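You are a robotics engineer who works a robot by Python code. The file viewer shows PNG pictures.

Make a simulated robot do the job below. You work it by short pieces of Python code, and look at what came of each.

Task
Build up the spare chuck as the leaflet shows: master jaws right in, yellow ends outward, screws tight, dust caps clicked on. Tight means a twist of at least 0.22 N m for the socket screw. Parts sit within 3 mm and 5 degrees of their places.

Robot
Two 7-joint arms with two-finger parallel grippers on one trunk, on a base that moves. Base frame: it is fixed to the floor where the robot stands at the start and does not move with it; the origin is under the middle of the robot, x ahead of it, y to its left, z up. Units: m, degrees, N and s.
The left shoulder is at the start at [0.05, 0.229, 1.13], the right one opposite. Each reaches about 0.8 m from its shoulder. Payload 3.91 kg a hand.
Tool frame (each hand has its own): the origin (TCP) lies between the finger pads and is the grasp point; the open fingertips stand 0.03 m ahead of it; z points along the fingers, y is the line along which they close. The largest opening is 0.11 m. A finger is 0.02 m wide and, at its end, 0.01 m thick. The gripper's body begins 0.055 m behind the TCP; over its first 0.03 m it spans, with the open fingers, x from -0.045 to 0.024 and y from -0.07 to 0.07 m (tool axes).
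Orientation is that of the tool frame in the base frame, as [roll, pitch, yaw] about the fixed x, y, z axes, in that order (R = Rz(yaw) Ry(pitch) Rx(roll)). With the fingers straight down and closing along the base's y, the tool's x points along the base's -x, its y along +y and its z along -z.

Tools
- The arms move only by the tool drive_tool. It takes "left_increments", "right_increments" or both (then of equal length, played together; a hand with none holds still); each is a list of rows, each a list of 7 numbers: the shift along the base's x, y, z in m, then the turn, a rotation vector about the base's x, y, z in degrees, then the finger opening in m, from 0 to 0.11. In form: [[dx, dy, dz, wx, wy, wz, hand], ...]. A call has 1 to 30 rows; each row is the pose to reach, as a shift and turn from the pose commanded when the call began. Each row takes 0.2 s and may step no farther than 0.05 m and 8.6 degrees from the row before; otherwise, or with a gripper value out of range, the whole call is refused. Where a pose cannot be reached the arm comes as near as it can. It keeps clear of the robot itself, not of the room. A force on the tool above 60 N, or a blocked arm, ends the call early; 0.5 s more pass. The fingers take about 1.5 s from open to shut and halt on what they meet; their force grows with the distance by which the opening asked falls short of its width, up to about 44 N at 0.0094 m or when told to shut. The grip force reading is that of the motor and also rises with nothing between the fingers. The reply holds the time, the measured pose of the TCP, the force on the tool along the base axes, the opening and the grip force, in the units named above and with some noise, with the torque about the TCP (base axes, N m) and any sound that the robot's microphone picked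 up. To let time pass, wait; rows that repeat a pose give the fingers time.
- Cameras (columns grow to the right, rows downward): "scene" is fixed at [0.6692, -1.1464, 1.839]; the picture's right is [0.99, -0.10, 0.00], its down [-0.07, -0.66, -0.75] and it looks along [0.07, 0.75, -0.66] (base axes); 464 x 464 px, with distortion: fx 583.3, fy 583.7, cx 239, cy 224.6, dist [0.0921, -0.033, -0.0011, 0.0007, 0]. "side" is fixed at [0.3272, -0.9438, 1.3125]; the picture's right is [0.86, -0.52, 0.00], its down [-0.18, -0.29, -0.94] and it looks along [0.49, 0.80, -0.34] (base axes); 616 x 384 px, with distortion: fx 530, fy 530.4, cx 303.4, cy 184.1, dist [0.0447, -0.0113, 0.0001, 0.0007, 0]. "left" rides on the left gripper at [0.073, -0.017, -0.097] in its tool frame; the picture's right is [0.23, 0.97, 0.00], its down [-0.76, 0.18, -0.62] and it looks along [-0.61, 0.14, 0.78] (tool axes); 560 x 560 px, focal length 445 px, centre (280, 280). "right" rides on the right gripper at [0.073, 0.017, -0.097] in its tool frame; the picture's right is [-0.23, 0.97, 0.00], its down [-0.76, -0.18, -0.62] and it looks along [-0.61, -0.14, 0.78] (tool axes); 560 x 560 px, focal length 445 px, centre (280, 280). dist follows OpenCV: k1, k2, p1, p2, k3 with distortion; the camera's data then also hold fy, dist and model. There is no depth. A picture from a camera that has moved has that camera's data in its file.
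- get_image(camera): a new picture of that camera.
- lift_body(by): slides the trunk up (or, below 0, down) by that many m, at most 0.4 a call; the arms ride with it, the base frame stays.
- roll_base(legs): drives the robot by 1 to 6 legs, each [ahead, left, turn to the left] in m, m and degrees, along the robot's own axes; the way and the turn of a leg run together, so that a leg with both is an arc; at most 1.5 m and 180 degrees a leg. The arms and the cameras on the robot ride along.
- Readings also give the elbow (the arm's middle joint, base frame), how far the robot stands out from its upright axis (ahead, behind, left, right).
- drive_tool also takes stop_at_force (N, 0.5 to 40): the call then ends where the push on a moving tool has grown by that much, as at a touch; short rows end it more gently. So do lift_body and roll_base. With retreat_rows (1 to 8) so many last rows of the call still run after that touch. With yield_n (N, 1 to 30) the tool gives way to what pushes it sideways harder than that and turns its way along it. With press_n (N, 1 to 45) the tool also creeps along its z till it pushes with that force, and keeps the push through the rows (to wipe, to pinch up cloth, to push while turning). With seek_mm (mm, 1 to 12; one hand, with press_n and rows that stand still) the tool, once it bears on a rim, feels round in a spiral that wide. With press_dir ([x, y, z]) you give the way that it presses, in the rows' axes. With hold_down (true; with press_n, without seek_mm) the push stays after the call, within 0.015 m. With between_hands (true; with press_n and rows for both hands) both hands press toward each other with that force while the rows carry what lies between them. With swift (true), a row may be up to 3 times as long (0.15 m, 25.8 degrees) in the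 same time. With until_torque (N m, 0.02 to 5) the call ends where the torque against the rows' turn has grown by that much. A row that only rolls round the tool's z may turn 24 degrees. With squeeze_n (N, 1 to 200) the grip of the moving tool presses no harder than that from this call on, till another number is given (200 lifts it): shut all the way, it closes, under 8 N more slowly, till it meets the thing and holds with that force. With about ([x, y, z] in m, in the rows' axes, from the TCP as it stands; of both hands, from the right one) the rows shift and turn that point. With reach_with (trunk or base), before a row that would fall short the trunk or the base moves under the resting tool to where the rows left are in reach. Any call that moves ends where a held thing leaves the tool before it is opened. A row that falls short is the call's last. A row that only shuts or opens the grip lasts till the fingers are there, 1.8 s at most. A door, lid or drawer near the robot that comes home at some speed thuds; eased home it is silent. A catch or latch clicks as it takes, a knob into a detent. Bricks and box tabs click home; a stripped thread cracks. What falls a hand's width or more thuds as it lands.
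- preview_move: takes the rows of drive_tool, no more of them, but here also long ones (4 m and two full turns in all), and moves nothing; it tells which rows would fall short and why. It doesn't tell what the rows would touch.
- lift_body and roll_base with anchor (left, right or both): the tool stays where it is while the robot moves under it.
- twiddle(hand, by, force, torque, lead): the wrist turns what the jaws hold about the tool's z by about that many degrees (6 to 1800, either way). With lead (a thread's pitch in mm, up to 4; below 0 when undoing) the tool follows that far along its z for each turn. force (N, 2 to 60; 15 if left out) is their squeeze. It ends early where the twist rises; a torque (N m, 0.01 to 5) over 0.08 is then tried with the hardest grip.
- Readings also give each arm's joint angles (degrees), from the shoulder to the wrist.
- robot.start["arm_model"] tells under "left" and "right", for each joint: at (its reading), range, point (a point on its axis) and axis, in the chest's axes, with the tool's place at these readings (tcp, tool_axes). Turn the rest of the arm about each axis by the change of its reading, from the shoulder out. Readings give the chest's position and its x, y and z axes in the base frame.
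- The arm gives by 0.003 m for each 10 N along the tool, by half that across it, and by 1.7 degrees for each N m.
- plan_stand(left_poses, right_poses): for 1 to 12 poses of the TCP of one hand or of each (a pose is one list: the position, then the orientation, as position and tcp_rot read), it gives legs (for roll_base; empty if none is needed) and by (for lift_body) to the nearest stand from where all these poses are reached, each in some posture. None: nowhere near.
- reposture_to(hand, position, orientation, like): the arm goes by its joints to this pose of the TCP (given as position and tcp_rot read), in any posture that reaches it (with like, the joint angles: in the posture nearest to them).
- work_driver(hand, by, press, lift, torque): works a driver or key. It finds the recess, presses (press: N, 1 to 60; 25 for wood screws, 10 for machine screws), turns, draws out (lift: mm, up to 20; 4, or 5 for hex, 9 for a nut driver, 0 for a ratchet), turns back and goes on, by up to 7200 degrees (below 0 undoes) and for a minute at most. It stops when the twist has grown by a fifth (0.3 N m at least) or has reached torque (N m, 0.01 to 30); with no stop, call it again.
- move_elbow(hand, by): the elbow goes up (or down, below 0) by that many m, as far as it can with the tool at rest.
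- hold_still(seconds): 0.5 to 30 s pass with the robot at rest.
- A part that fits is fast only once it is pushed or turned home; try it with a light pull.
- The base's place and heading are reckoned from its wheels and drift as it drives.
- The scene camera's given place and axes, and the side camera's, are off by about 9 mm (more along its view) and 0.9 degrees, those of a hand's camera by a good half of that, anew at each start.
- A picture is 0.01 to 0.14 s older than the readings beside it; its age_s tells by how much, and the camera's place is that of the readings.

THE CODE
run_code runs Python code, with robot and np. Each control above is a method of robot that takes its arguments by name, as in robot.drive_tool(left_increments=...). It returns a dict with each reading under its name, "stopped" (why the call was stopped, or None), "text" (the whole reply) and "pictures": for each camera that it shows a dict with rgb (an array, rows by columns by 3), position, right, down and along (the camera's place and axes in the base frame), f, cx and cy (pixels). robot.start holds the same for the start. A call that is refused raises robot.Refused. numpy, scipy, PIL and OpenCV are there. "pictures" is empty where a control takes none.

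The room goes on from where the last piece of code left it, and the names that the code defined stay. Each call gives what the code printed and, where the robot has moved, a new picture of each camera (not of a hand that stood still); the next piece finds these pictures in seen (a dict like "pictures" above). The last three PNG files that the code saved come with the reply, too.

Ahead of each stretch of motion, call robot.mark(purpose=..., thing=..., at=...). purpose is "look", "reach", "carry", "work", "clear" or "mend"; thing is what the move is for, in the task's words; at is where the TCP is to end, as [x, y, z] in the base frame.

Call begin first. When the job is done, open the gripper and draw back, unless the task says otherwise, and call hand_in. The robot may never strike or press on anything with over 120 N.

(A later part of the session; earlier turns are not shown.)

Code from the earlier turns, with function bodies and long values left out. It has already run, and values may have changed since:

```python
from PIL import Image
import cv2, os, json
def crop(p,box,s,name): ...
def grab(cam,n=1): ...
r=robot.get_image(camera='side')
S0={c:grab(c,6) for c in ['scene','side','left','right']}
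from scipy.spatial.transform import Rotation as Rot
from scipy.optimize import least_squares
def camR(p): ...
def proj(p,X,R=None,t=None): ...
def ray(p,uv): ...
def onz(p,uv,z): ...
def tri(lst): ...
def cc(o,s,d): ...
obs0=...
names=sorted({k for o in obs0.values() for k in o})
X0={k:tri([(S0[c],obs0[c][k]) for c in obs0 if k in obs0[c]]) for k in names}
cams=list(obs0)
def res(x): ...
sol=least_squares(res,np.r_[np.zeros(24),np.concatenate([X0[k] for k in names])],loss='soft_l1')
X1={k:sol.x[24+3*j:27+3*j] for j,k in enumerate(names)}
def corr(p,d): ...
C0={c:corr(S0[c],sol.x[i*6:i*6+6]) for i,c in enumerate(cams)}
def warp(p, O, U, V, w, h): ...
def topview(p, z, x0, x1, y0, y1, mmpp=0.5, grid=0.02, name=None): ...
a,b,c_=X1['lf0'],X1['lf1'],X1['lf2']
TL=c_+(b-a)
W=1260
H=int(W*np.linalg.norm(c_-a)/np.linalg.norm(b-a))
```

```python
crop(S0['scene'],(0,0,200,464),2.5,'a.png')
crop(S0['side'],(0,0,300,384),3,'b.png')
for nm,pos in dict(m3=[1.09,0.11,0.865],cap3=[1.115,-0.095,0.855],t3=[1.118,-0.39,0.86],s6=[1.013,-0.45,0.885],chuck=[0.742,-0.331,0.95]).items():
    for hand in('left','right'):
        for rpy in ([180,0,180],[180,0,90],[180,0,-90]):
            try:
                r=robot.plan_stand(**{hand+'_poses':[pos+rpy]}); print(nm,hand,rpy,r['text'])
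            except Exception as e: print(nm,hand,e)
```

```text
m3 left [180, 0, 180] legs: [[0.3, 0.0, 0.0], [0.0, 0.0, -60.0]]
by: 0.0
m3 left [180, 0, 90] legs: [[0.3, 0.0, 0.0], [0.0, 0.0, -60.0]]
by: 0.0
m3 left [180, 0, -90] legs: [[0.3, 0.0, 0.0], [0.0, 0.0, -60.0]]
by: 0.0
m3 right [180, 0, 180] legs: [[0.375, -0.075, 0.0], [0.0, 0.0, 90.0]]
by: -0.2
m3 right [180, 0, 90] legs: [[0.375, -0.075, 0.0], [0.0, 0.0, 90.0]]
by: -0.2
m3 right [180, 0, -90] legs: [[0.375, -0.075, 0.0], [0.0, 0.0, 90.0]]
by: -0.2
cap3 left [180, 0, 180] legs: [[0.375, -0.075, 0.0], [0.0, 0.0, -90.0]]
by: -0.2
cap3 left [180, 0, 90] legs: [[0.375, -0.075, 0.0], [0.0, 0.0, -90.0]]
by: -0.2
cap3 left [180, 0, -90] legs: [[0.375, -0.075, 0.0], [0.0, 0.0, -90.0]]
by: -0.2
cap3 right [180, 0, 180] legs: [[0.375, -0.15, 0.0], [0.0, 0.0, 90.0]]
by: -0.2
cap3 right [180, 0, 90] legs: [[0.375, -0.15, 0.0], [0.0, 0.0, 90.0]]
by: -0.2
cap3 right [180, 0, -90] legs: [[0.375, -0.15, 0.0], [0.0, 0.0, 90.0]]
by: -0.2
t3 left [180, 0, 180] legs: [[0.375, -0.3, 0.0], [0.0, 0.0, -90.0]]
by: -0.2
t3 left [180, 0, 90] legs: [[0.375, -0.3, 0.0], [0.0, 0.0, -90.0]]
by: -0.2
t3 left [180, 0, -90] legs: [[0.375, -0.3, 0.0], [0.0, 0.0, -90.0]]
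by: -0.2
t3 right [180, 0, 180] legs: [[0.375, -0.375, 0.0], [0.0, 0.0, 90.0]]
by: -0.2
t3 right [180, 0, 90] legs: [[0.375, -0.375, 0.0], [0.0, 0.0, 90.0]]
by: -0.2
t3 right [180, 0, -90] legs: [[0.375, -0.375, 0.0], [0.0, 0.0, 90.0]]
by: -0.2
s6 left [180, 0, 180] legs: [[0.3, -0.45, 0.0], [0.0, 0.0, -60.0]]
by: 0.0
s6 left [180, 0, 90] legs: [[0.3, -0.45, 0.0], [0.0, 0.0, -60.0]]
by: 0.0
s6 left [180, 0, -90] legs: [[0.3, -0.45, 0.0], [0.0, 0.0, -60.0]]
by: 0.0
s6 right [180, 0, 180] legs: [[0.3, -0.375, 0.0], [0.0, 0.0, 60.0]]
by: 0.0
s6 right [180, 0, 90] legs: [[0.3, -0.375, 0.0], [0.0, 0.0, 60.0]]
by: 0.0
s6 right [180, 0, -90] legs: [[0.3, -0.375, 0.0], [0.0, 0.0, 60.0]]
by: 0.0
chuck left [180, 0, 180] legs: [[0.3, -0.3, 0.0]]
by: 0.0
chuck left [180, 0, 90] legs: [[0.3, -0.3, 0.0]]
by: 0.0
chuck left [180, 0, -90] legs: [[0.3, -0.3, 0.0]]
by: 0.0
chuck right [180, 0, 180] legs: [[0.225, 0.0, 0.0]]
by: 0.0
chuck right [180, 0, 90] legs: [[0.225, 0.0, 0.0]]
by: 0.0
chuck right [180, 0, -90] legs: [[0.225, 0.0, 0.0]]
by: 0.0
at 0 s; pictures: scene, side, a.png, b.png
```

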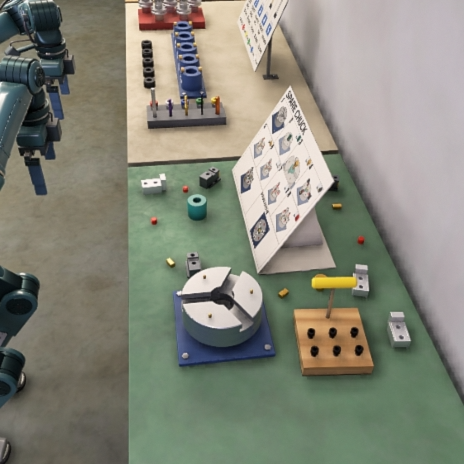

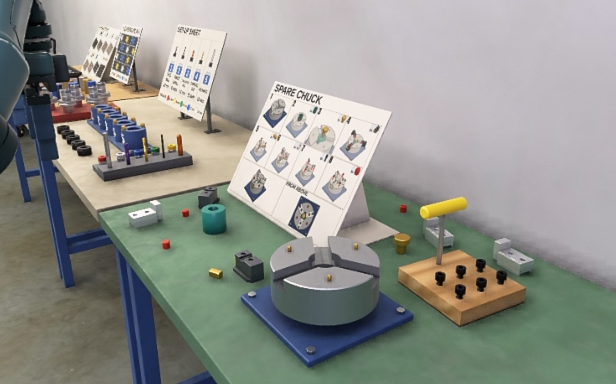

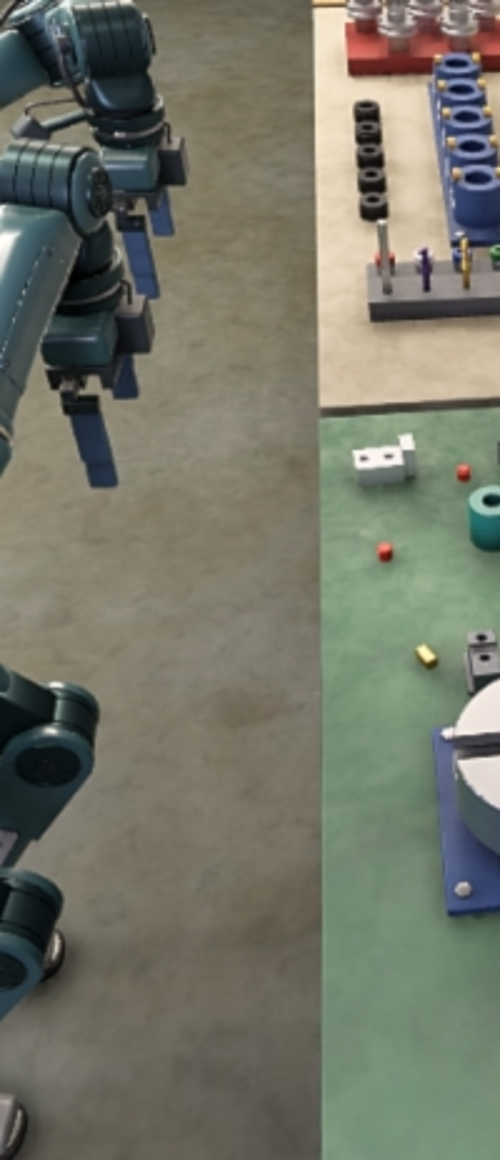

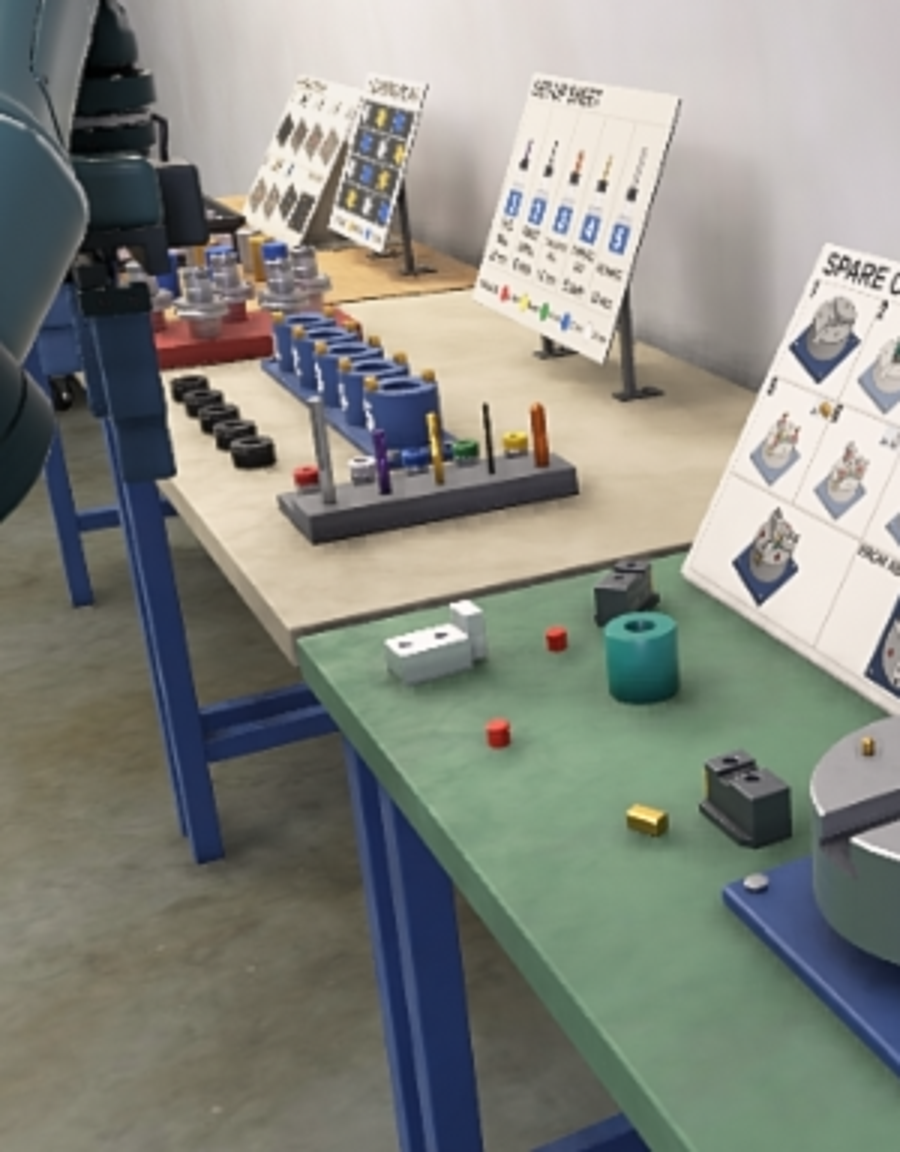

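```python
for i in range(3):
    for c in('left','right'):
        p=robot.get_image(camera=c)['pictures'][c]; print(c,p['position'],p['along'],p['right'])
r=robot.preview_move(left_increments=[[0.1,0,0,0,0,0,0.11],[0.5,0,0,0,0,0,0.11]]); print(r)
print(robot.start['text'])
print([m for m in dir(robot) if not m.startswith('_')])
AM=robot.start['arm_model']
def fk(hand,q,all=False):
    m=AM[hand]; R=np.eye(3); t=np.zeros(3); pts=[]
    for i in range(7):
        a=np.array(m['axis'][i]); a/=np.linalg.norm(a); p=np.array(m['point'][i])
        pts.append(R@p+t)
        Ri=Rot.from_rotvec(a*np.radians(q[i]-m['at'][i])).as_matrix()
        t=t+R@(p-Ri@p); R=R@Ri
    T=R@np.array(m['tcp'])+t; A=R@np.array(m['tool_axes']).T
    return (T,A,np.array(pts)) if all else (T,A)
for h in('left','right'):
    T,A,pts=fk(h,[0,0,0,0,0,0,0],True); print(h,T,'\n',A,'\n',pts)
```

```text
left [0.3085 0.1522 1.205 ] [ 0.6077  0.1406 -0.7816] [-0.2265  0.974  -0.0009]
right [ 0.3175 -0.1293  1.2285] [ 0.6047 -0.142  -0.7837] [0.2289 0.9734 0.0003]
left [0.3085 0.1522 1.205 ] [ 0.6077  0.1406 -0.7816] [-0.2265  0.974  -0.0009]
right [ 0.3175 -0.1293  1.2285] [ 0.6047 -0.142  -0.7837] [0.2289 0.9734 0.0003]
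left [0.3085 0.1522 1.205 ] [ 0.6077  0.1406 -0.7816] [-0.2265  0.974  -0.0009]
right [ 0.3175 -0.1293  1.2285] [ 0.6047 -0.142  -0.7837] [0.2289 0.9734 0.0003]
{'stopped': None, 'text': 'left hand would fall short: row 2 (row 2: the arm is stretched; short by 0.248 m and 0.0 degrees; no clear posture reaches the last pose from here; it does with the base 0.3 m ahead and 0.0 to the left; with reach_with the robot looks for a place from which the rows are in reach)', 'left hand would fall short': 'row 2 (row 2: the arm is stretched; short by 0.248 m and 0.0 degrees; no clear posture reaches the last pose from here; it does with the base 0.3 m ahead and 0.0 to the left; with reach_with the robot looks for a place from which the rows are in reach)', 'pictures': {}}
time: 0.0
left_position: [0.3807, 0.1679, 1.1108]
left_tcp_rot: [180.0, 0.0, 180.0]
left_wrist_force: [-0.8, 0.3, 0.7]
left_wrist_torque: [-0.03, 0.0, 0.02]
left_grip_width: 0.1098
left_gripper_force: 0.0
left_joint angles: [104.9, 44.2, -75.3, 111.6, -69.9, 108.8, -107.8]
left_elbow: [0.2765, 0.4322, 1.1953]
right_position: [0.3897, -0.1464, 1.1291]
right_tcp_rot: [179.8, -0.1, 180.0]
right_wrist_force: [0.3, 0.3, 0.2]
right_wrist_torque: [-0.01, 0.02, -0.04]
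right_grip_width: 0.11
right_gripper_force: 0.0
right_joint angles: [102.3, 37.5, -68.9, 106.2, -71.1, 114.0, -105.3]
right_elbow: [0.3042, -0.4039, 1.1927]
trunk travel left (down, up): [-0.35, 0.153]
robot x, y, heading: [-0.0014, -0.0048, 0.1]
stands out: [0.435, 0.295, 0.496, 0.47]
chest position: [-0.0001, 0.0006, 1.1291]
chest axes: [[1.0, 0.0, 0.0], [0.0, 1.0, 0.0], [0.0, 0.0, 1.0]]
['Refused', 'start']
left [ 0.05    0.2289 -0.8001] 
 [[-1.     -0.0001 -0.0001]
 [-0.0001  1.      0.0001]
 [ 0.0001  0.0001 -1.    ]] 
 [[ 0.05    0.1646  0.    ]
 [ 0.05    0.229   0.    ]
 [ 0.05    0.229  -0.093 ]
 [ 0.07    0.229  -0.3101]
 [ 0.0501  0.2289 -0.4061]
 [ 0.05    0.229  -0.6101]
 [ 0.05    0.229  -0.6651]]
right [ 0.0501 -0.2291 -0.8001] 
 [[-1.      0.      0.    ]
 [ 0.0001  1.     -0.0001]
 [-0.     -0.0001 -1.    ]] 
 [[ 0.05   -0.1646  0.    ]
 [ 0.05   -0.229   0.    ]
 [ 0.05   -0.229  -0.093 ]
 [ 0.0699 -0.2289 -0.3101]
 [ 0.0499 -0.229  -0.4061]
 [ 0.05   -0.229  -0.6101]
 [ 0.05   -0.229  -0.6651]]
at 0 s; pictures: scene, side
```

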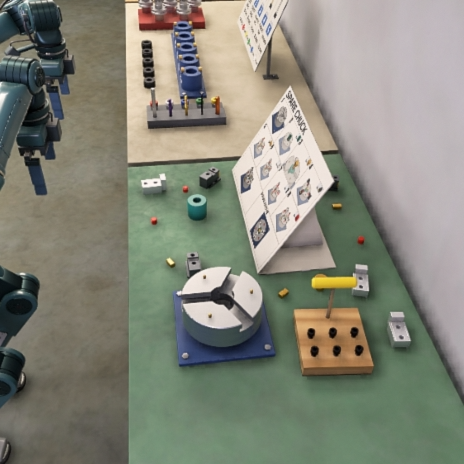

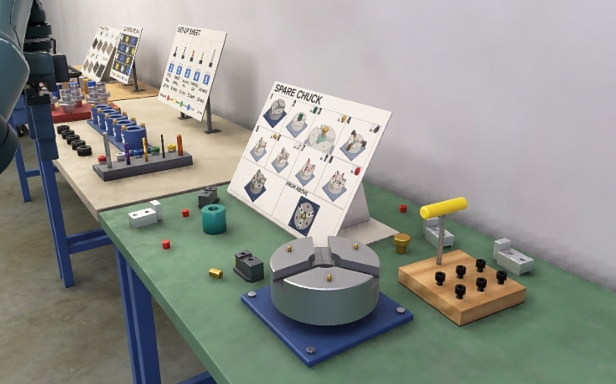

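```python
def ps(**k):
    try:
        r=robot.plan_stand(**k); return r['text'].replace('\n',' ')
    except Exception as e: return 'ERR '+str(e)
D=[180,0,180]
for x in (0.85,0.9,0.95,1.0,1.03,1.06,1.1):
    print(x,ps(left_poses=[[x,-0.25,1.0]+D],right_poses=[[x,-0.7,1.0]+D]))
print('near',ps(right_poses=[[0.705,0.041,0.88]+D,[0.742,-0.331,0.95]+D,[0.98,-0.25,0.88]+D,[0.687,-0.165,0.87]+D]))
print('near L',ps(left_poses=[[0.705,0.041,0.88]+D,[0.742,-0.331,0.95]+D,[0.98,-0.25,0.88]+D,[0.687,-0.165,0.87]+D,[0.748,0.18,0.87]+D]))
print('far L',ps(left_poses=[[1.09,0.11,0.87]+D,[0.742,-0.331,0.95]+D,[1.09,0.11,1.15]+D]))
print('far R',ps(right_poses=[[1.09,0.11,0.87]+D,[0.742,-0.331,0.95]+D,[1.09,0.11,1.15]+D]))
print('scr R',ps(right_poses=[[1.013,-0.45,0.885]+D,[0.742,-0.331,0.97]+D,[1.118,-0.39,0.86]+D,[1.075,-0.24,0.86]+D]))
print('scr L',ps(left_poses=[[1.013,-0.45,0.885]+D,[0.742,-0.331,0.97]+D,[1.118,-0.39,0.86]+D,[1.075,-0.24,0.86]+D]))
# knees
for uv in [(19,305),(38,288),(3,388),(22,360),(20,380),(5,452)]:
    o,d=ray(C0['scene'],uv); print(uv,[ (o+d*(y-o[1])/d[1]).round(3) for y in (0.2,0.1,-0.1,-0.2)])
```

```text
0.85 legs: [[0.375, -0.3, 0.0]] by: 0.0
0.9 legs: [[0.375, -0.375, 0.0]] by: 0.0
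0.95 legs: [[0.375, -0.45, 0.0]] by: 0.0
1.0 legs: [[0.375, -0.45, 0.0]] by: 0.0
1.03 legs: None by: None
1.06 legs: None by: None
1.1 legs: None by: None
near legs: [[0.3, -0.075, 0.0], [0.0, 0.0, 30.0]] by: 0.0
near L legs: [[0.375, -0.45, 0.0], [0.0, 0.0, -15.0]] by: 0.0
far L legs: None by: None
far R legs: None by: None
scr R legs: [[0.375, -0.3, 0.0], [0.0, 0.0, 90.0]] by: -0.2
scr L legs: [[0.375, -0.225, 0.0], [0.0, 0.0, -90.0]] by: -0.2
(19, 305) [array([0.115, 0.2  , 0.323]), array([0.156, 0.1  , 0.436]), array([ 0.239, -0.1  ,  0.66 ]), array([ 0.28 , -0.2  ,  0.773])]
(38, 288) [array([0.19 , 0.2  , 0.399]), array([0.225, 0.1  , 0.506]), array([ 0.297, -0.1  ,  0.72 ]), array([ 0.332, -0.2  ,  0.826])]
(3, 388) [array([-0.038,  0.2  , -0.138]), array([0.015, 0.1  , 0.009]), array([ 0.12 , -0.1  ,  0.302]), array([ 0.172, -0.2  ,  0.449])]
(22, 360) [array([0.064, 0.2  , 0.025]), array([0.109, 0.1  , 0.16 ]), array([ 0.199, -0.1  ,  0.429]), array([ 0.244, -0.2  ,  0.563])]
(20, 380) [array([ 0.032,  0.2  , -0.096]), array([0.079, 0.1  , 0.048]), array([ 0.174, -0.1  ,  0.335]), array([ 0.221, -0.2  ,  0.478])]
(5, 452) [array([-0.132,  0.2  , -0.603]), array([-0.072,  0.1  , -0.422]), array([ 0.047, -0.1  , -0.06 ]), array([ 0.106, -0.2  ,  0.121])]
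at 0 s; pictures: scene, side
```

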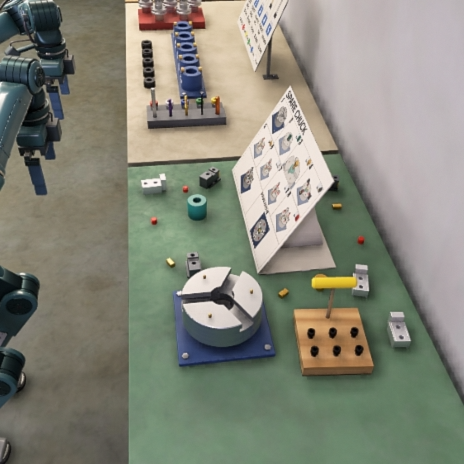

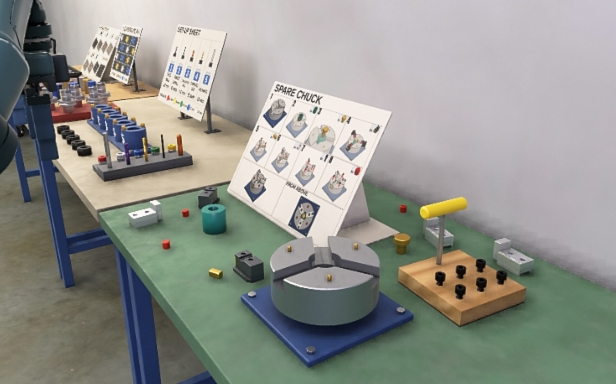

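```python
def axes0(hand):
    m=AM[hand]; R=np.eye(3); out=[]
    for i in range(7):
        a=np.array(m['axis'][i]); a/=np.linalg.norm(a); out.append((R@a).round(2))
        R=R@Rot.from_rotvec(a*np.radians(-m['at'][i])).as_matrix()
    return np.round(np.array(out))
AX={h:axes0(h) for h in AM}; print(AX)
def rv(a,deg): return Rot.from_rotvec(np.array(a,float)*np.radians(deg)).as_matrix()
def Rz(d): return rv([0,0,1],d)
def rpy(r): return Rot.from_euler('xyz',r,degrees=True).as_matrix()
def torpy(R): return list(Rot.from_matrix(R).as_euler('xyz',degrees=True))
RD=rpy([180,0,180])
def down(yaw): return Rz(yaw)@RD     # yaw 0: camera toward -x (toward robot), fingers closing along y
def ik_all(hand,T,A,sw=np.arange(-180,180,5)):
    # T,A in chest frame; returns list of (swivel,q,E,W,S)
    sg=1 if hand=='left' else -1; ax=AX[hand]; rg=np.array(AM[hand]['range'])
    S=np.array([0.05,0.229*sg,0]); W=T-A[:,2]*0.19; d=np.linalg.norm(W-S)
    e0=np.array([0.02,0,-0.31]); f0=np.array([-0.02,0,-0.30])
    qs=np.linspace(2,144,143); ds=[np.linalg.norm(e0+rv(ax[3],q)@f0) for q in qs] if not hasattr(ik_all,hand) else getattr(ik_all,hand)
    setattr(ik_all,hand,ds); ds=np.array(ds); i0=ds.argmax()
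    if d>ds.max() or d<ds[-1]: return []
    q4=np.interp(d,ds[i0:][::-1],qs[i0:][::-1]); R4=rv(ax[3],q4); w0=e0+R4@f0
    def frame(u,e):
        u=u/np.linalg.norm(u); v=e-u*(e@u); v/=np.linalg.norm(v); return np.array([u,v,np.cross(u,v)]).T
    F0=frame(w0,e0); u=(W-S)/d; up=np.array([0,0,1.])-u*u[2]; up/=np.linalg.norm(up); out=[]
    for s in sw:
        v=rv(u,-sg*s)@up; R3=frame(u,v)@F0.T
        a=Rot.from_matrix(R3).as_euler('YXZ',degrees=True); 
        Rw=(R3@R4).T@A@RD.T; b=Rot.from_matrix(Rw).as_euler('ZXZ',degrees=True)
        for a_ in (a,np.array([a[0]+180,180-a[1],a[2]+180])):
            for b_ in (b,np.array([b[0]+180,-b[1],b[2]+180])):
                q=np.array([a_[0]*ax[0][1],a_[1]*ax[1][0],a_[2]*ax[2][2],q4,b_[0]*ax[4][2],b_[1]*ax[5][0],b_[2]*ax[6][2]]); q=(q+180)%360-180
                mg=np.minimum(q-rg[:,0],rg[:,1]-q).min()
                if mg>0: out.append((s,q,S+R3@e0,W,S,mg))
    return out
for h in('left','right'):
    q=robot.start[h+'_joint angles']; T,A=fk(h,q)
    for o in ik_all(h,T,A,np.arange(40,130,10)): print(h,o[0],o[1].round(0),o[2],round(o[5]))
```

```text
{'left': array([[ 0., -1.,  0.],
       [ 1.,  0., -0.],
       [ 0.,  0.,  1.],
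       [-0., -1., -0.],
       [ 0., -0.,  1.],
       [-0., -1., -0.],
       [ 0., -0.,  1.]]), 'right': array([[ 0., -1.,  0.],
       [-1.,  0.,  0.],
       [-0., -0., -1.],
       [-0., -1.,  0.],
       [ 0., -0., -1.],
       [-0., -1.,  0.],
       [ 0., -0., -1.]])}
left 40 [ 158.   28. -143.  112. -128.    0.  -45.] [0.169  0.3647 0.2528] 4
left 40 [ 158.   28. -143.  112.   52.    0.  135.] [0.169  0.3647 0.2528] 4
left 50 [ 152.   34. -134.  112. -135.    0.  -38.] [0.1874 0.3915 0.2263] 13
left 50 [ 152.   34. -134.  112.   45.    0.  142.] [0.1874 0.3915 0.2263] 13
left 50 [ -28.  146.   46.  112. -135.    0.  -38.] [0.1874 0.3915 0.2263] 1
left 50 [-28. 146.  46. 112.  45.   0. 142.] [0.1874 0.3915 0.2263] 1
left 60 [ 144.   39. -123.  112. -141.    0.  -32.] [0.2069 0.4124 0.1955] 23
left 60 [ 144.   39. -123.  112.   39.    0.  148.] [0.2069 0.4124 0.1955] 24
left 60 [ -36.  141.   57.  112. -141.    0.  -32.] [0.2069 0.4124 0.1955] 6
left 60 [-36. 141.  57. 112.  39.   0. 148.] [0.2069 0.4124 0.1955] 6
left 70 [ 134.   43. -111.  112. -147.    0.  -28.] [0.2268 0.4268 0.1615] 17
left 70 [ 134.   43. -111.  112.   33.    0.  152.] [0.2268 0.4268 0.1615] 20
left 70 [ -46.  137.   69.  112. -147.    0.  -28.] [0.2268 0.4268 0.1615] 10
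left 70 [-46. 137.  69. 112.  33.   0. 152.] [0.2268 0.4268 0.1615] 10
left 80 [ 123.   45.  -97.  112. -152.    0.  -23.] [0.2467 0.4343 0.1253] 12
left 80 [123.  45. -97. 112.  28.   0. 157.] [0.2467 0.4343 0.1253] 15
left 80 [ -57.  135.   83.  112. -152.    0.  -23.] [0.2467 0.4343 0.1253] 9
left 80 [-57. 135.  83. 112.  28.   0. 157.] [0.2467 0.4343 0.1253] 9
left 90 [ 112.   45.  -83.  112. -157.    0.  -20.] [0.2658 0.4345 0.0879] 7
left 90 [112.  45. -83. 112.  23.   0. 160.] [0.2658 0.4345 0.0879] 12
left 100 [ 101.   43.  -70.  112. -162.    0.  -17.] [0.2835 0.4275 0.0505] 2
left 100 [101.  43. -70. 112.  18.   0. 163.] [0.2835 0.4275 0.0505] 9
left 110 [ 91.  40. -58. 112.  14.   0. 166.] [0.2995 0.4136 0.0142] 6
left 120 [ 83.  35. -47. 112.  10.   0. 168.] [ 0.313   0.3931 -0.0198] 4
right 40 [ 156.   26. -138.  106.   54.    0.  136.] [ 0.1797 -0.3508  0.2546] 9
right 40 [ 156.   26. -138.  106. -126.    0.  -44.] [ 0.1797 -0.3508  0.2546] 9
right 50 [ 150.   31. -129.  106.   47.    0.  143.] [ 0.1997 -0.3754  0.2295] 18
right 50 [ 150.   31. -129.  106. -133.    0.  -37.] [ 0.1997 -0.3754  0.2295] 18
right 60 [ 142.   35. -118.  106.   40.    0.  149.] [ 0.2205 -0.3942  0.2004] 23
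right 60 [ 142.   35. -118.  106. -140.    0.  -31.] [ 0.2205 -0.3942  0.2004] 24
right 60 [-38. 145.  62. 106.  40.   0. 149.] [ 0.2205 -0.3942  0.2004] 2
right 60 [ -38.  145.   62.  106. -140.    0.  -31.] [ 0.2205 -0.3942  0.2004] 2
right 70 [ 133.   38. -107.  106.   34.    0.  153.] [ 0.2414 -0.4066  0.1682] 19
right 70 [ 133.   38. -107.  106. -146.    0.  -27.] [ 0.2414 -0.4066  0.1682] 18
right 70 [-47. 142.  73. 106.  34.   0. 153.] [ 0.2414 -0.4066  0.1682] 5
right 70 [ -47.  142.   73.  106. -146.    0.  -27.] [ 0.2414 -0.4066  0.1682] 5
right 80 [123.  40. -94. 106.  29.   0. 158.] [ 0.262  -0.4124  0.1339] 14
right 80 [ 123.   40.  -94.  106. -151.    0.  -22.] [ 0.262  -0.4124  0.1339] 13
right 80 [-57. 140.  86. 106.  29.   0. 158.] [ 0.262  -0.4124  0.1339] 7
right 80 [ -57.  140.   86.  106. -151.    0.  -22.] [ 0.262  -0.4124  0.1339] 7
right 90 [112.  40. -82. 106.  24.   0. 161.] [ 0.2814 -0.4113  0.0985] 11
right 90 [ 112.   40.  -82.  106. -156.    0.  -19.] [ 0.2814 -0.4113  0.0985] 8
right 100 [103.  38. -69. 106.  19.   0. 165.] [ 0.2992 -0.4033  0.0631] 7
right 100 [ 103.   38.  -69.  106. -161.    0.  -15.] [ 0.2992 -0.4033  0.0631] 3
right 110 [ 94.  34. -58. 106.  14.   0. 167.] [ 0.3148 -0.3888  0.0288] 5
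right 120 [ 87.  29. -48. 106.  10.   0. 169.] [ 0.3277 -0.3681 -0.0034] 3
at 0 s; pictures: none, as the robot has not moved
```

```python
def ik_all(hand,T,A,sw=np.arange(-180,180,5)):
    sg=1 if hand=='left' else -1; ax=AX[hand]; rg=np.array(AM[hand]['range'])
    S=np.array([0.05,0.229*sg,0]); W=T-A[:,2]*0.19; d=np.linalg.norm(W-S)
    e0=np.array([0.02,0,-0.31]); f0=np.array([-0.02,0,-0.30])
    if d>DS.max() or d<DS[-1]: return []
    i0=DS.argmax(); q4=np.interp(d,DS[i0:][::-1],QS[i0:][::-1]); R4=rv(ax[3],q4); w0=e0+R4@f0
    def frame(u,e):
        u=u/np.linalg.norm(u); v=e-u*(e@u); v/=np.linalg.norm(v); return np.array([u,v,np.cross(u,v)]).T
    F0=frame(w0,e0); u=(W-S)/d; up=np.array([0,0,1.])-u*u[2]; up/=np.linalg.norm(up); sd=np.cross(up,u)*sg
    sw=np.array(sw); V=np.cos(np.radians(sw))[:,None]*up+np.sin(np.radians(sw))[:,None]*sd
    F=np.stack([np.tile(u,(len(sw),1)),V,np.cross(u,V)],2); R3=F@F0.T
    a=Rot.from_matrix(R3).as_euler('YXZ',degrees=True)
    b=Rot.from_matrix(np.transpose(R3@R4,(0,2,1))@(A@RD.T)).as_euler('ZYZ',degrees=True)
    out=[]; E=S+R3@e0
    for a_ in (a,np.c_[a[:,0]+180,180-a[:,1],a[:,2]+180]):
        for b_ in (b,np.c_[b[:,0]+180,-b[:,1],b[:,2]+180]):
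            q=np.c_[a_[:,0]*ax[0][1],a_[:,1]*ax[1][0],a_[:,2]*ax[2][2],np.full(len(sw),q4),b_[:,0]*ax[4][2],b_[:,1]*ax[5][1],b_[:,2]*ax[6][2]]; q=(q+180)%360-180
            mg=np.minimum(q-rg[:,0],rg[:,1]-q).min(1)
            for i in np.nonzero(mg>0)[0]: out.append((sw[i],q[i],E[i],W,S,mg[i]))
    return out
QS=np.linspace(2,144,143); DS=np.array([np.linalg.norm(np.array([0.02,0,-0.31])+rv([0,-1,0],q)@np.array([-0.02,0,-0.30])) for q in QS]); print(DS.max(),DS[-1])
for h in('left','right'):
    q=robot.start[h+'_joint angles']; T,A=fk(h,q)
    for o in ik_all(h,T,A,np.arange(70,130,10)): print(h,o[0],o[1].round(0),o[2],round(o[5]))
def ikw(hand,stand,P,A,sw=np.arange(-60,181,5),br=True):
    # stand=(x,y,heading,chest z)
    R=Rz(stand[2]); c=np.array([stand[0],stand[1],stand[3]])
    o=ik_all(hand,R.T@(np.array(P)-c),R.T@A,sw)
    if br: o=[k for k in o if k[1][5]>0 and k[1][1]<90]
    return [(s,q,R@E+c,R@W+c,R@S+c,m) for s,q,E,W,S,m in o]
def best(hand,stand,P,A):
    o=ikw(hand,stand,P,A)
    if not o: return None
    k=max(o,key=lambda k:k[5]); return (int(k[0]),k[1].round(0).astype(int).tolist(),int(k[5]),int(min(x[0] for x in o)),int(max(x[0] for x in o)))
for st in [(0.36,-0.17,0,1.13),(0.36,-0.17,0,1.22)]:
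    print(st)
    for nm,P in dict(bush=[0.705,0.041,0.88],chuck=[0.742,-0.331,0.94],chuckhi=[0.742,-0.331,1.08],m2=[0.748,0.18,0.87],t1=[0.59,0.157,0.86],c2=[0.592,0.016,0.855],m1=[0.687,-0.165,0.87],plug=[0.975,-0.255,0.865]).items():
        print(nm,'L',best('left',st,P,down(0)),'R',best('right',st,P,down(0)))
```

```text
0.6113047276067513 0.22674217251692744
left 70 [ 134.   43. -111.  112.  123.  -89.   62.] [0.2268 0.4268 0.1615] 26
left 80 [123.  45. -97. 112. 118. -97.  67.] [0.2467 0.4343 0.1253] 18
left 90 [ 112.   45.  -83.  112.  113. -104.   70.] [0.2658 0.4345 0.0879] 11
left 100 [ 101.   43.  -70.  112.  108. -112.   73.] [0.2835 0.4275 0.0505] 3
left 70 [ 134.   43. -111.  112.  -57.   89. -118.] [0.2268 0.4268 0.1615] 26
left 80 [ 123.   45.  -97.  112.  -62.   97. -113.] [0.2467 0.4343 0.1253] 18
left 90 [ 112.   45.  -83.  112.  -67.  104. -110.] [0.2658 0.4345 0.0879] 11
left 100 [ 101.   43.  -70.  112.  -72.  112. -107.] [0.2835 0.4275 0.0505] 3
left 70 [-46. 137.  69. 112. 123. -89.  62.] [0.2268 0.4268 0.1615] 10
left 80 [-57. 135.  83. 112. 118. -97.  67.] [0.2467 0.4343 0.1253] 9
left 70 [ -46.  137.   69.  112.  -57.   89. -118.] [0.2268 0.4268 0.1615] 10
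left 80 [ -57.  135.   83.  112.  -62.   97. -113.] [0.2467 0.4343 0.1253] 9
right 70 [ 133.   38. -107.  106.  124.  -92.   63.] [ 0.2414 -0.4066  0.1682] 23
right 80 [123.  40. -94. 106. 119. -99.  68.] [ 0.262  -0.4124  0.1339] 16
right 90 [ 112.   40.  -82.  106.  114. -106.   71.] [ 0.2814 -0.4113  0.0985] 9
right 100 [ 103.   38.  -69.  106.  109. -114.   75.] [ 0.2992 -0.4033  0.0631] 1
right 70 [ 133.   38. -107.  106.  -56.   92. -117.] [ 0.2414 -0.4066  0.1682] 23
right 80 [ 123.   40.  -94.  106.  -61.   99. -112.] [ 0.262  -0.4124  0.1339] 16
right 90 [ 112.   40.  -82.  106.  -66.  106. -109.] [ 0.2814 -0.4113  0.0985] 9
right 100 [ 103.   38.  -69.  106.  -71.  114. -105.] [ 0.2992 -0.4033  0.0631] 1
right 70 [-47. 142.  73. 106. 124. -92.  63.] [ 0.2414 -0.4066  0.1682] 5
right 80 [-57. 140.  86. 106. 119. -99.  68.] [ 0.262  -0.4124  0.1339] 7
right 70 [ -47.  142.   73.  106.  -56.   92. -117.] [ 0.2414 -0.4066  0.1682] 5
right 80 [ -57.  140.   86.  106.  -61.   99. -112.] [ 0.262  -0.4124  0.1339] 7
(0.36, -0.17, 0, 1.13)
bush L (70, [110, 53, -126, 128, -93, 67, -108], 15, 55, 120) R None
chuck L (90, [90, -13, -90, 74, -90, 90, -93], 9, 40, 130) R (65, [118, 41, -123, 120, -77, 68, -109], 23, 40, 115)
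chuckhi L (75, [112, -14, -88, 67, -69, 95, -98], 8, 25, 110) R (65, [135, 41, -117, 114, -58, 82, -117], 29, 35, 105)
m2 L (80, [97, 74, -111, 114, -94, 76, -140], 29, -50, 125) R None
t1 L None R None
c2 L None R (115, [63, -20, -89, 90, -115, 100, -73], 2, 85, 140)
m1 L (65, [104, 11, -117, 115, -87, 63, -81], 29, 10, 125) R (65, [104, 10, -116, 113, -86, 63, -80], 30, 10, 125)
plug L None R (85, [85, 5, -97, 39, -88, 81, -146], 26, 35, 160)
(0.36, -0.17, 0, 1.22)
bush L (75, [87, 53, -118, 122, -109, 66, -106], 22, 55, 140) R None
chuck L (100, [76, -14, -91, 71, -104, 88, -95], 9, 50, 150) R (75, [96, 43, -114, 118, -96, 70, -105], 26, 45, 130)
chuckhi L (85, [98, -14, -89, 73, -83, 91, -93], 9, 30, 125) R (65, [125, 41, -121, 119, -70, 73, -112], 24, 40, 110)
m2 L (75, [80, 70, -109, 107, -103, 65, -139], 33, -55, 145) R None
t1 L (70, [64, 87, -108, 136, -125, 62, -122], 8, -55, 140) R None
c2 L (65, [91, 43, -139, 138, -130, 59, -74], 6, 60, 155) R (130, [46, -18, -90, 82, -134, 98, -83], 4, 95, 160)
m1 L (85, [79, 15, -110, 108, -108, 73, -82], 35, 30, 150) R (90, [75, 14, -106, 107, -110, 76, -83], 36, 30, 150)
plug L None R (85, [75, -3, -99, 23, -88, 74, -154], 18, 40, 160)
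at 0 s; pictures: none, as the robot has not moved
```

```python
LF0=X1['lf0'].copy(); LFU=X1['lf1']-X1['lf0']; LFV=X1['lf2']-X1['lf0']; print(np.linalg.norm(LFU),np.linalg.norm(LFV),LFU@LFV)
def d_leaf(P):
    u=LFU/np.linalg.norm(LFU); v=LFV-u*(LFV@u); Lv=np.linalg.norm(v); v=v/Lv
    d=P-LF0; a=np.clip(d@u,0,np.linalg.norm(LFU)); b=np.clip(d@v,0,Lv)
    return np.linalg.norm(d-a[:,None]*u-b[:,None]*v,axis=1)
def d_wall(P): return (1.163-0.052*P[:,1])-P[:,0]
def handpts(hand,op=0.06):
    pts=[];rad=[]
    for x in(-0.045,0.024):
        for y in(-0.07,0,0.07):
            for z in(-0.055,-0.085,-0.115): pts.append([x,y,z]); rad.append(0)
    pts.append([0.075,0.017*(1 if hand=='right' else -1),-0.105]); rad.append(0.03)
    for z,r in((-0.135,0.045),(-0.19,0.048)): pts.append([0,0,z]); rad.append(r)
    return np.array(pts),np.array(rad)
def clear(hand,P,A,E,W,S):
    hp,hr=handpts(hand); t=np.linspace(0,1,13)[:,None]
    X=np.r_[P+hp@A.T,W+t*(E-W),E+t*(S-E)]; r=np.r_[hr,np.full(13,0.045),np.full(13,0.055)]
    return (d_leaf(X)-r).min(),(d_wall(X)-r).min(),(X[:,2]-r-0.82).min()
def search(hand,P,xs,zs,oris,ys):
    out=[]; sg=1 if hand=='left' else -1
    for hd in (-60*sg,):
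      for y in ys:
        sh=Rz(hd)@np.array([0.05,0.229*sg,0])
        for z in zs:
            st=(xs-sh[0],y-sh[1],hd,z)
            for nm,A,Pp in oris:
                for s,q,E,W,S,m in ikw(hand,st,Pp,A,np.arange(-90,121,10),br=False):
                    if m<4: continue
                    c=clear(hand,Pp,A,E,W,S); out.append((min(c),c,y,z,nm,s,q.round(0),m))
    out.sort(key=lambda k:-k[0]); return out
def oris(tip,yaws,tx,ty):
    o=[]
    for yaw in yaws:
        for a in tx:
            for b in ty:
                A=rv([0,1,0],b)@rv([1,0,0],a)@down(yaw); o.append(((yaw,a,b),A,np.array(tip)-A[:,2]*0.025))
    return o
for xs in (0.53,0.57,0.61):
  for hand in('left','right'):
    o=search(hand,None,xs,(1.13,1.2,1.28),oris([1.09,0.11,0.845],[0,90,-90],[0],[0,-5,-10]),[0.0,0.1,0.2])
    print(xs,hand,[(round(k[0],3),)+k[2:] for k in o[:2]])
```

```text
0.42011464717098257 0.3033474376393687 0.0015061630038985202
0.53 left [(np.float64(-0.007), 0.1, 1.2, (0, 0, -5), np.int64(20), array([-60., 113.,  -8.,  55., 153., -45.,  12.]), np.float64(5.678728839198001)), (np.float64(-0.007), 0.1, 1.2, (0, 0, -5), np.int64(20), array([ -60.,  113.,   -8.,   55.,  -27.,   45., -168.]), np.float64(4.076982621909622))]
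0.53 right [(np.float64(-0.007), 0.2, 1.2, (90, 0, -5), np.int64(0), array([-61., 113., -27.,  52.,   1.,  44.,  80.]), np.float64(4.966044161489336)), (np.float64(-0.007), 0.2, 1.2, (-90, 0, -5), np.int64(0), array([ -61.,  113.,  -27.,   52.,    1.,   44., -100.]), np.float64(4.966044161489336))]
0.57 left [(np.float64(0.014), 0.1, 1.2, (0, 0, 0), np.int64(20), array([-50., 113., -17.,  64., 152., -45.,  14.]), np.float64(11.851663142169286)), (np.float64(0.014), 0.1, 1.2, (0, 0, 0), np.int64(20), array([ -50.,  113.,  -17.,   64.,  -28.,   45., -166.]), np.float64(5.9858752558955075))]
0.57 right [(np.float64(0.015), 0.2, 1.2, (0, 0, 0), np.int64(-10), array([121.,  61., 142.,  61.,  14.,  45., 163.]), np.float64(5.1335502601060625)), (np.float64(0.015), 0.2, 1.2, (0, 0, 0), np.int64(-10), array([-59., 119., -38.,  61.,  14.,  45., 163.]), np.float64(7.45349852220842))]
0.61 left [(np.float64(0.023), 0.1, 1.28, (0, 0, -5), np.int64(20), array([-62., 109.,  -9.,  74., 138., -26.,  27.]), np.float64(4.0991603028000725)), (np.float64(0.023), 0.1, 1.28, (0, 0, -5), np.int64(20), array([ -62.,  109.,   -9.,   74.,  -42.,   26., -153.]), np.float64(4.0991603028000725))]
0.61 right [(np.float64(0.021), 0.2, 1.28, (0, 0, -5), np.int64(-40), array([  94.,   49.,  141.,   71., -112.,  -38.,  -51.]), np.float64(5.8858973092151246)), (np.float64(0.021), 0.2, 1.28, (0, 0, -5), np.int64(-40), array([ 94.,  49., 141.,  71.,  68.,  38., 129.]), np.float64(5.8858973092151246))]
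at 0 s; pictures: none, as the robot has not moved
```

```python
robot.mark(purpose='reach',thing='centre bush',at=[0.74,-0.05,1.11])
r=robot.roll_base(legs=[[0.362,-0.21,0]]); print(r['text']); ST=r
```

```text
time: 2.4
left_position: [0.7386, -0.0436, 1.1089]
left_tcp_rot: [179.9, -0.1, 179.6]
left_wrist_force: [0.9, 0.0, 0.1]
left_wrist_torque: [0.05, -0.01, 0.0]
left_grip_width: 0.1098
left_gripper_force: 0.1
left_joint angles: [104.9, 44.2, -75.3, 111.6, -69.9, 108.8, -107.8]
left_elbow: [0.6354, 0.2197, 1.1962]
right_position: [0.7456, -0.3589, 1.1286]
right_tcp_rot: [179.9, -0.2, 179.4]
right_wrist_force: [0.4, 0.5, -0.1]
right_wrist_torque: [0.0, 0.06, 0.02]
right_grip_width: 0.11
right_gripper_force: 0.1
right_joint angles: [102.3, 37.5, -68.9, 106.2, -71.1, 114.0, -105.3]
right_elbow: [0.6514, -0.6154, 1.1925]
trunk travel left (down, up): [-0.35, 0.153]
robot x, y, heading: [0.3566, -0.2108, -0.5]
stands out: [0.437, 0.295, 0.496, 0.471]
chest position: [0.356, -0.2092, 1.1288]
chest axes: [[0.9999, -0.0101, -0.0017], [0.0101, 0.9999, 0.0006], [0.0017, -0.0006, 1.0]]
at 2 s; pictures: scene, right, left, side
```

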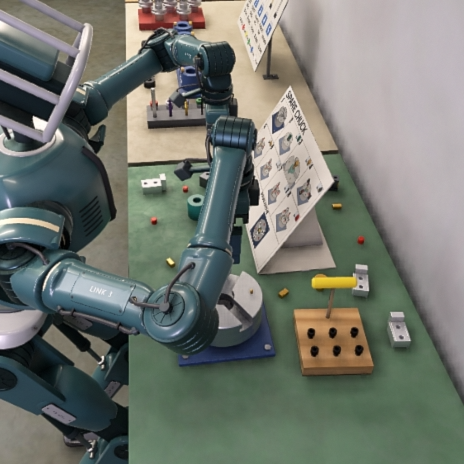

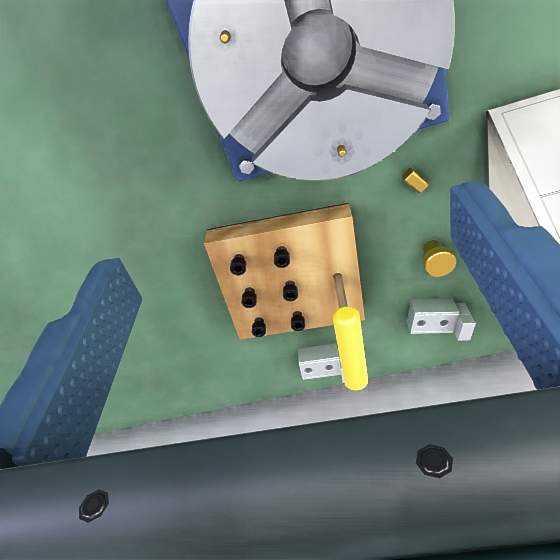

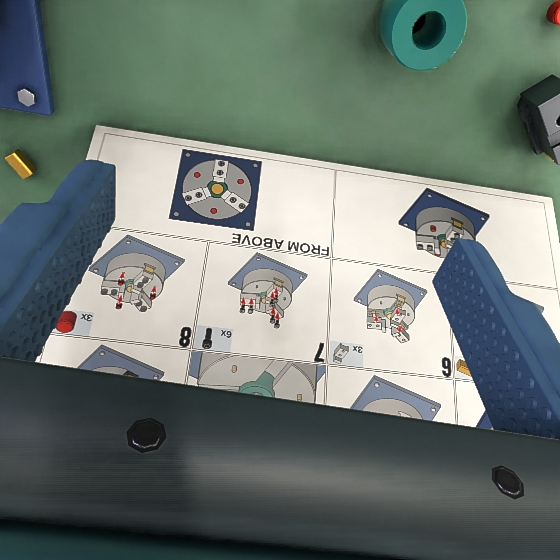

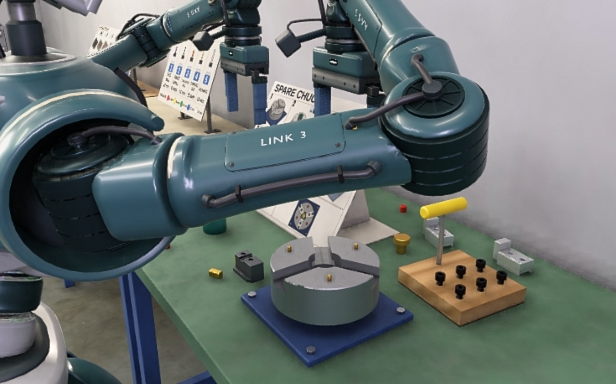

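```python
S1={c:grab(c,4) for c in ['scene','side','left','right']}
im=Image.fromarray(S1['left']['rgb']).crop((40,120,500,420)).rotate(180); im.resize((460*3,300*3),Image.LANCZOS).save('a.png')
crop(S1['right'],(170,0,490,200),4,'b.png')
crop(S1['right'],(190,150,490,410),4,'c.png')
```

```text
at 2 s; pictures: a.png, b.png, c.png
```

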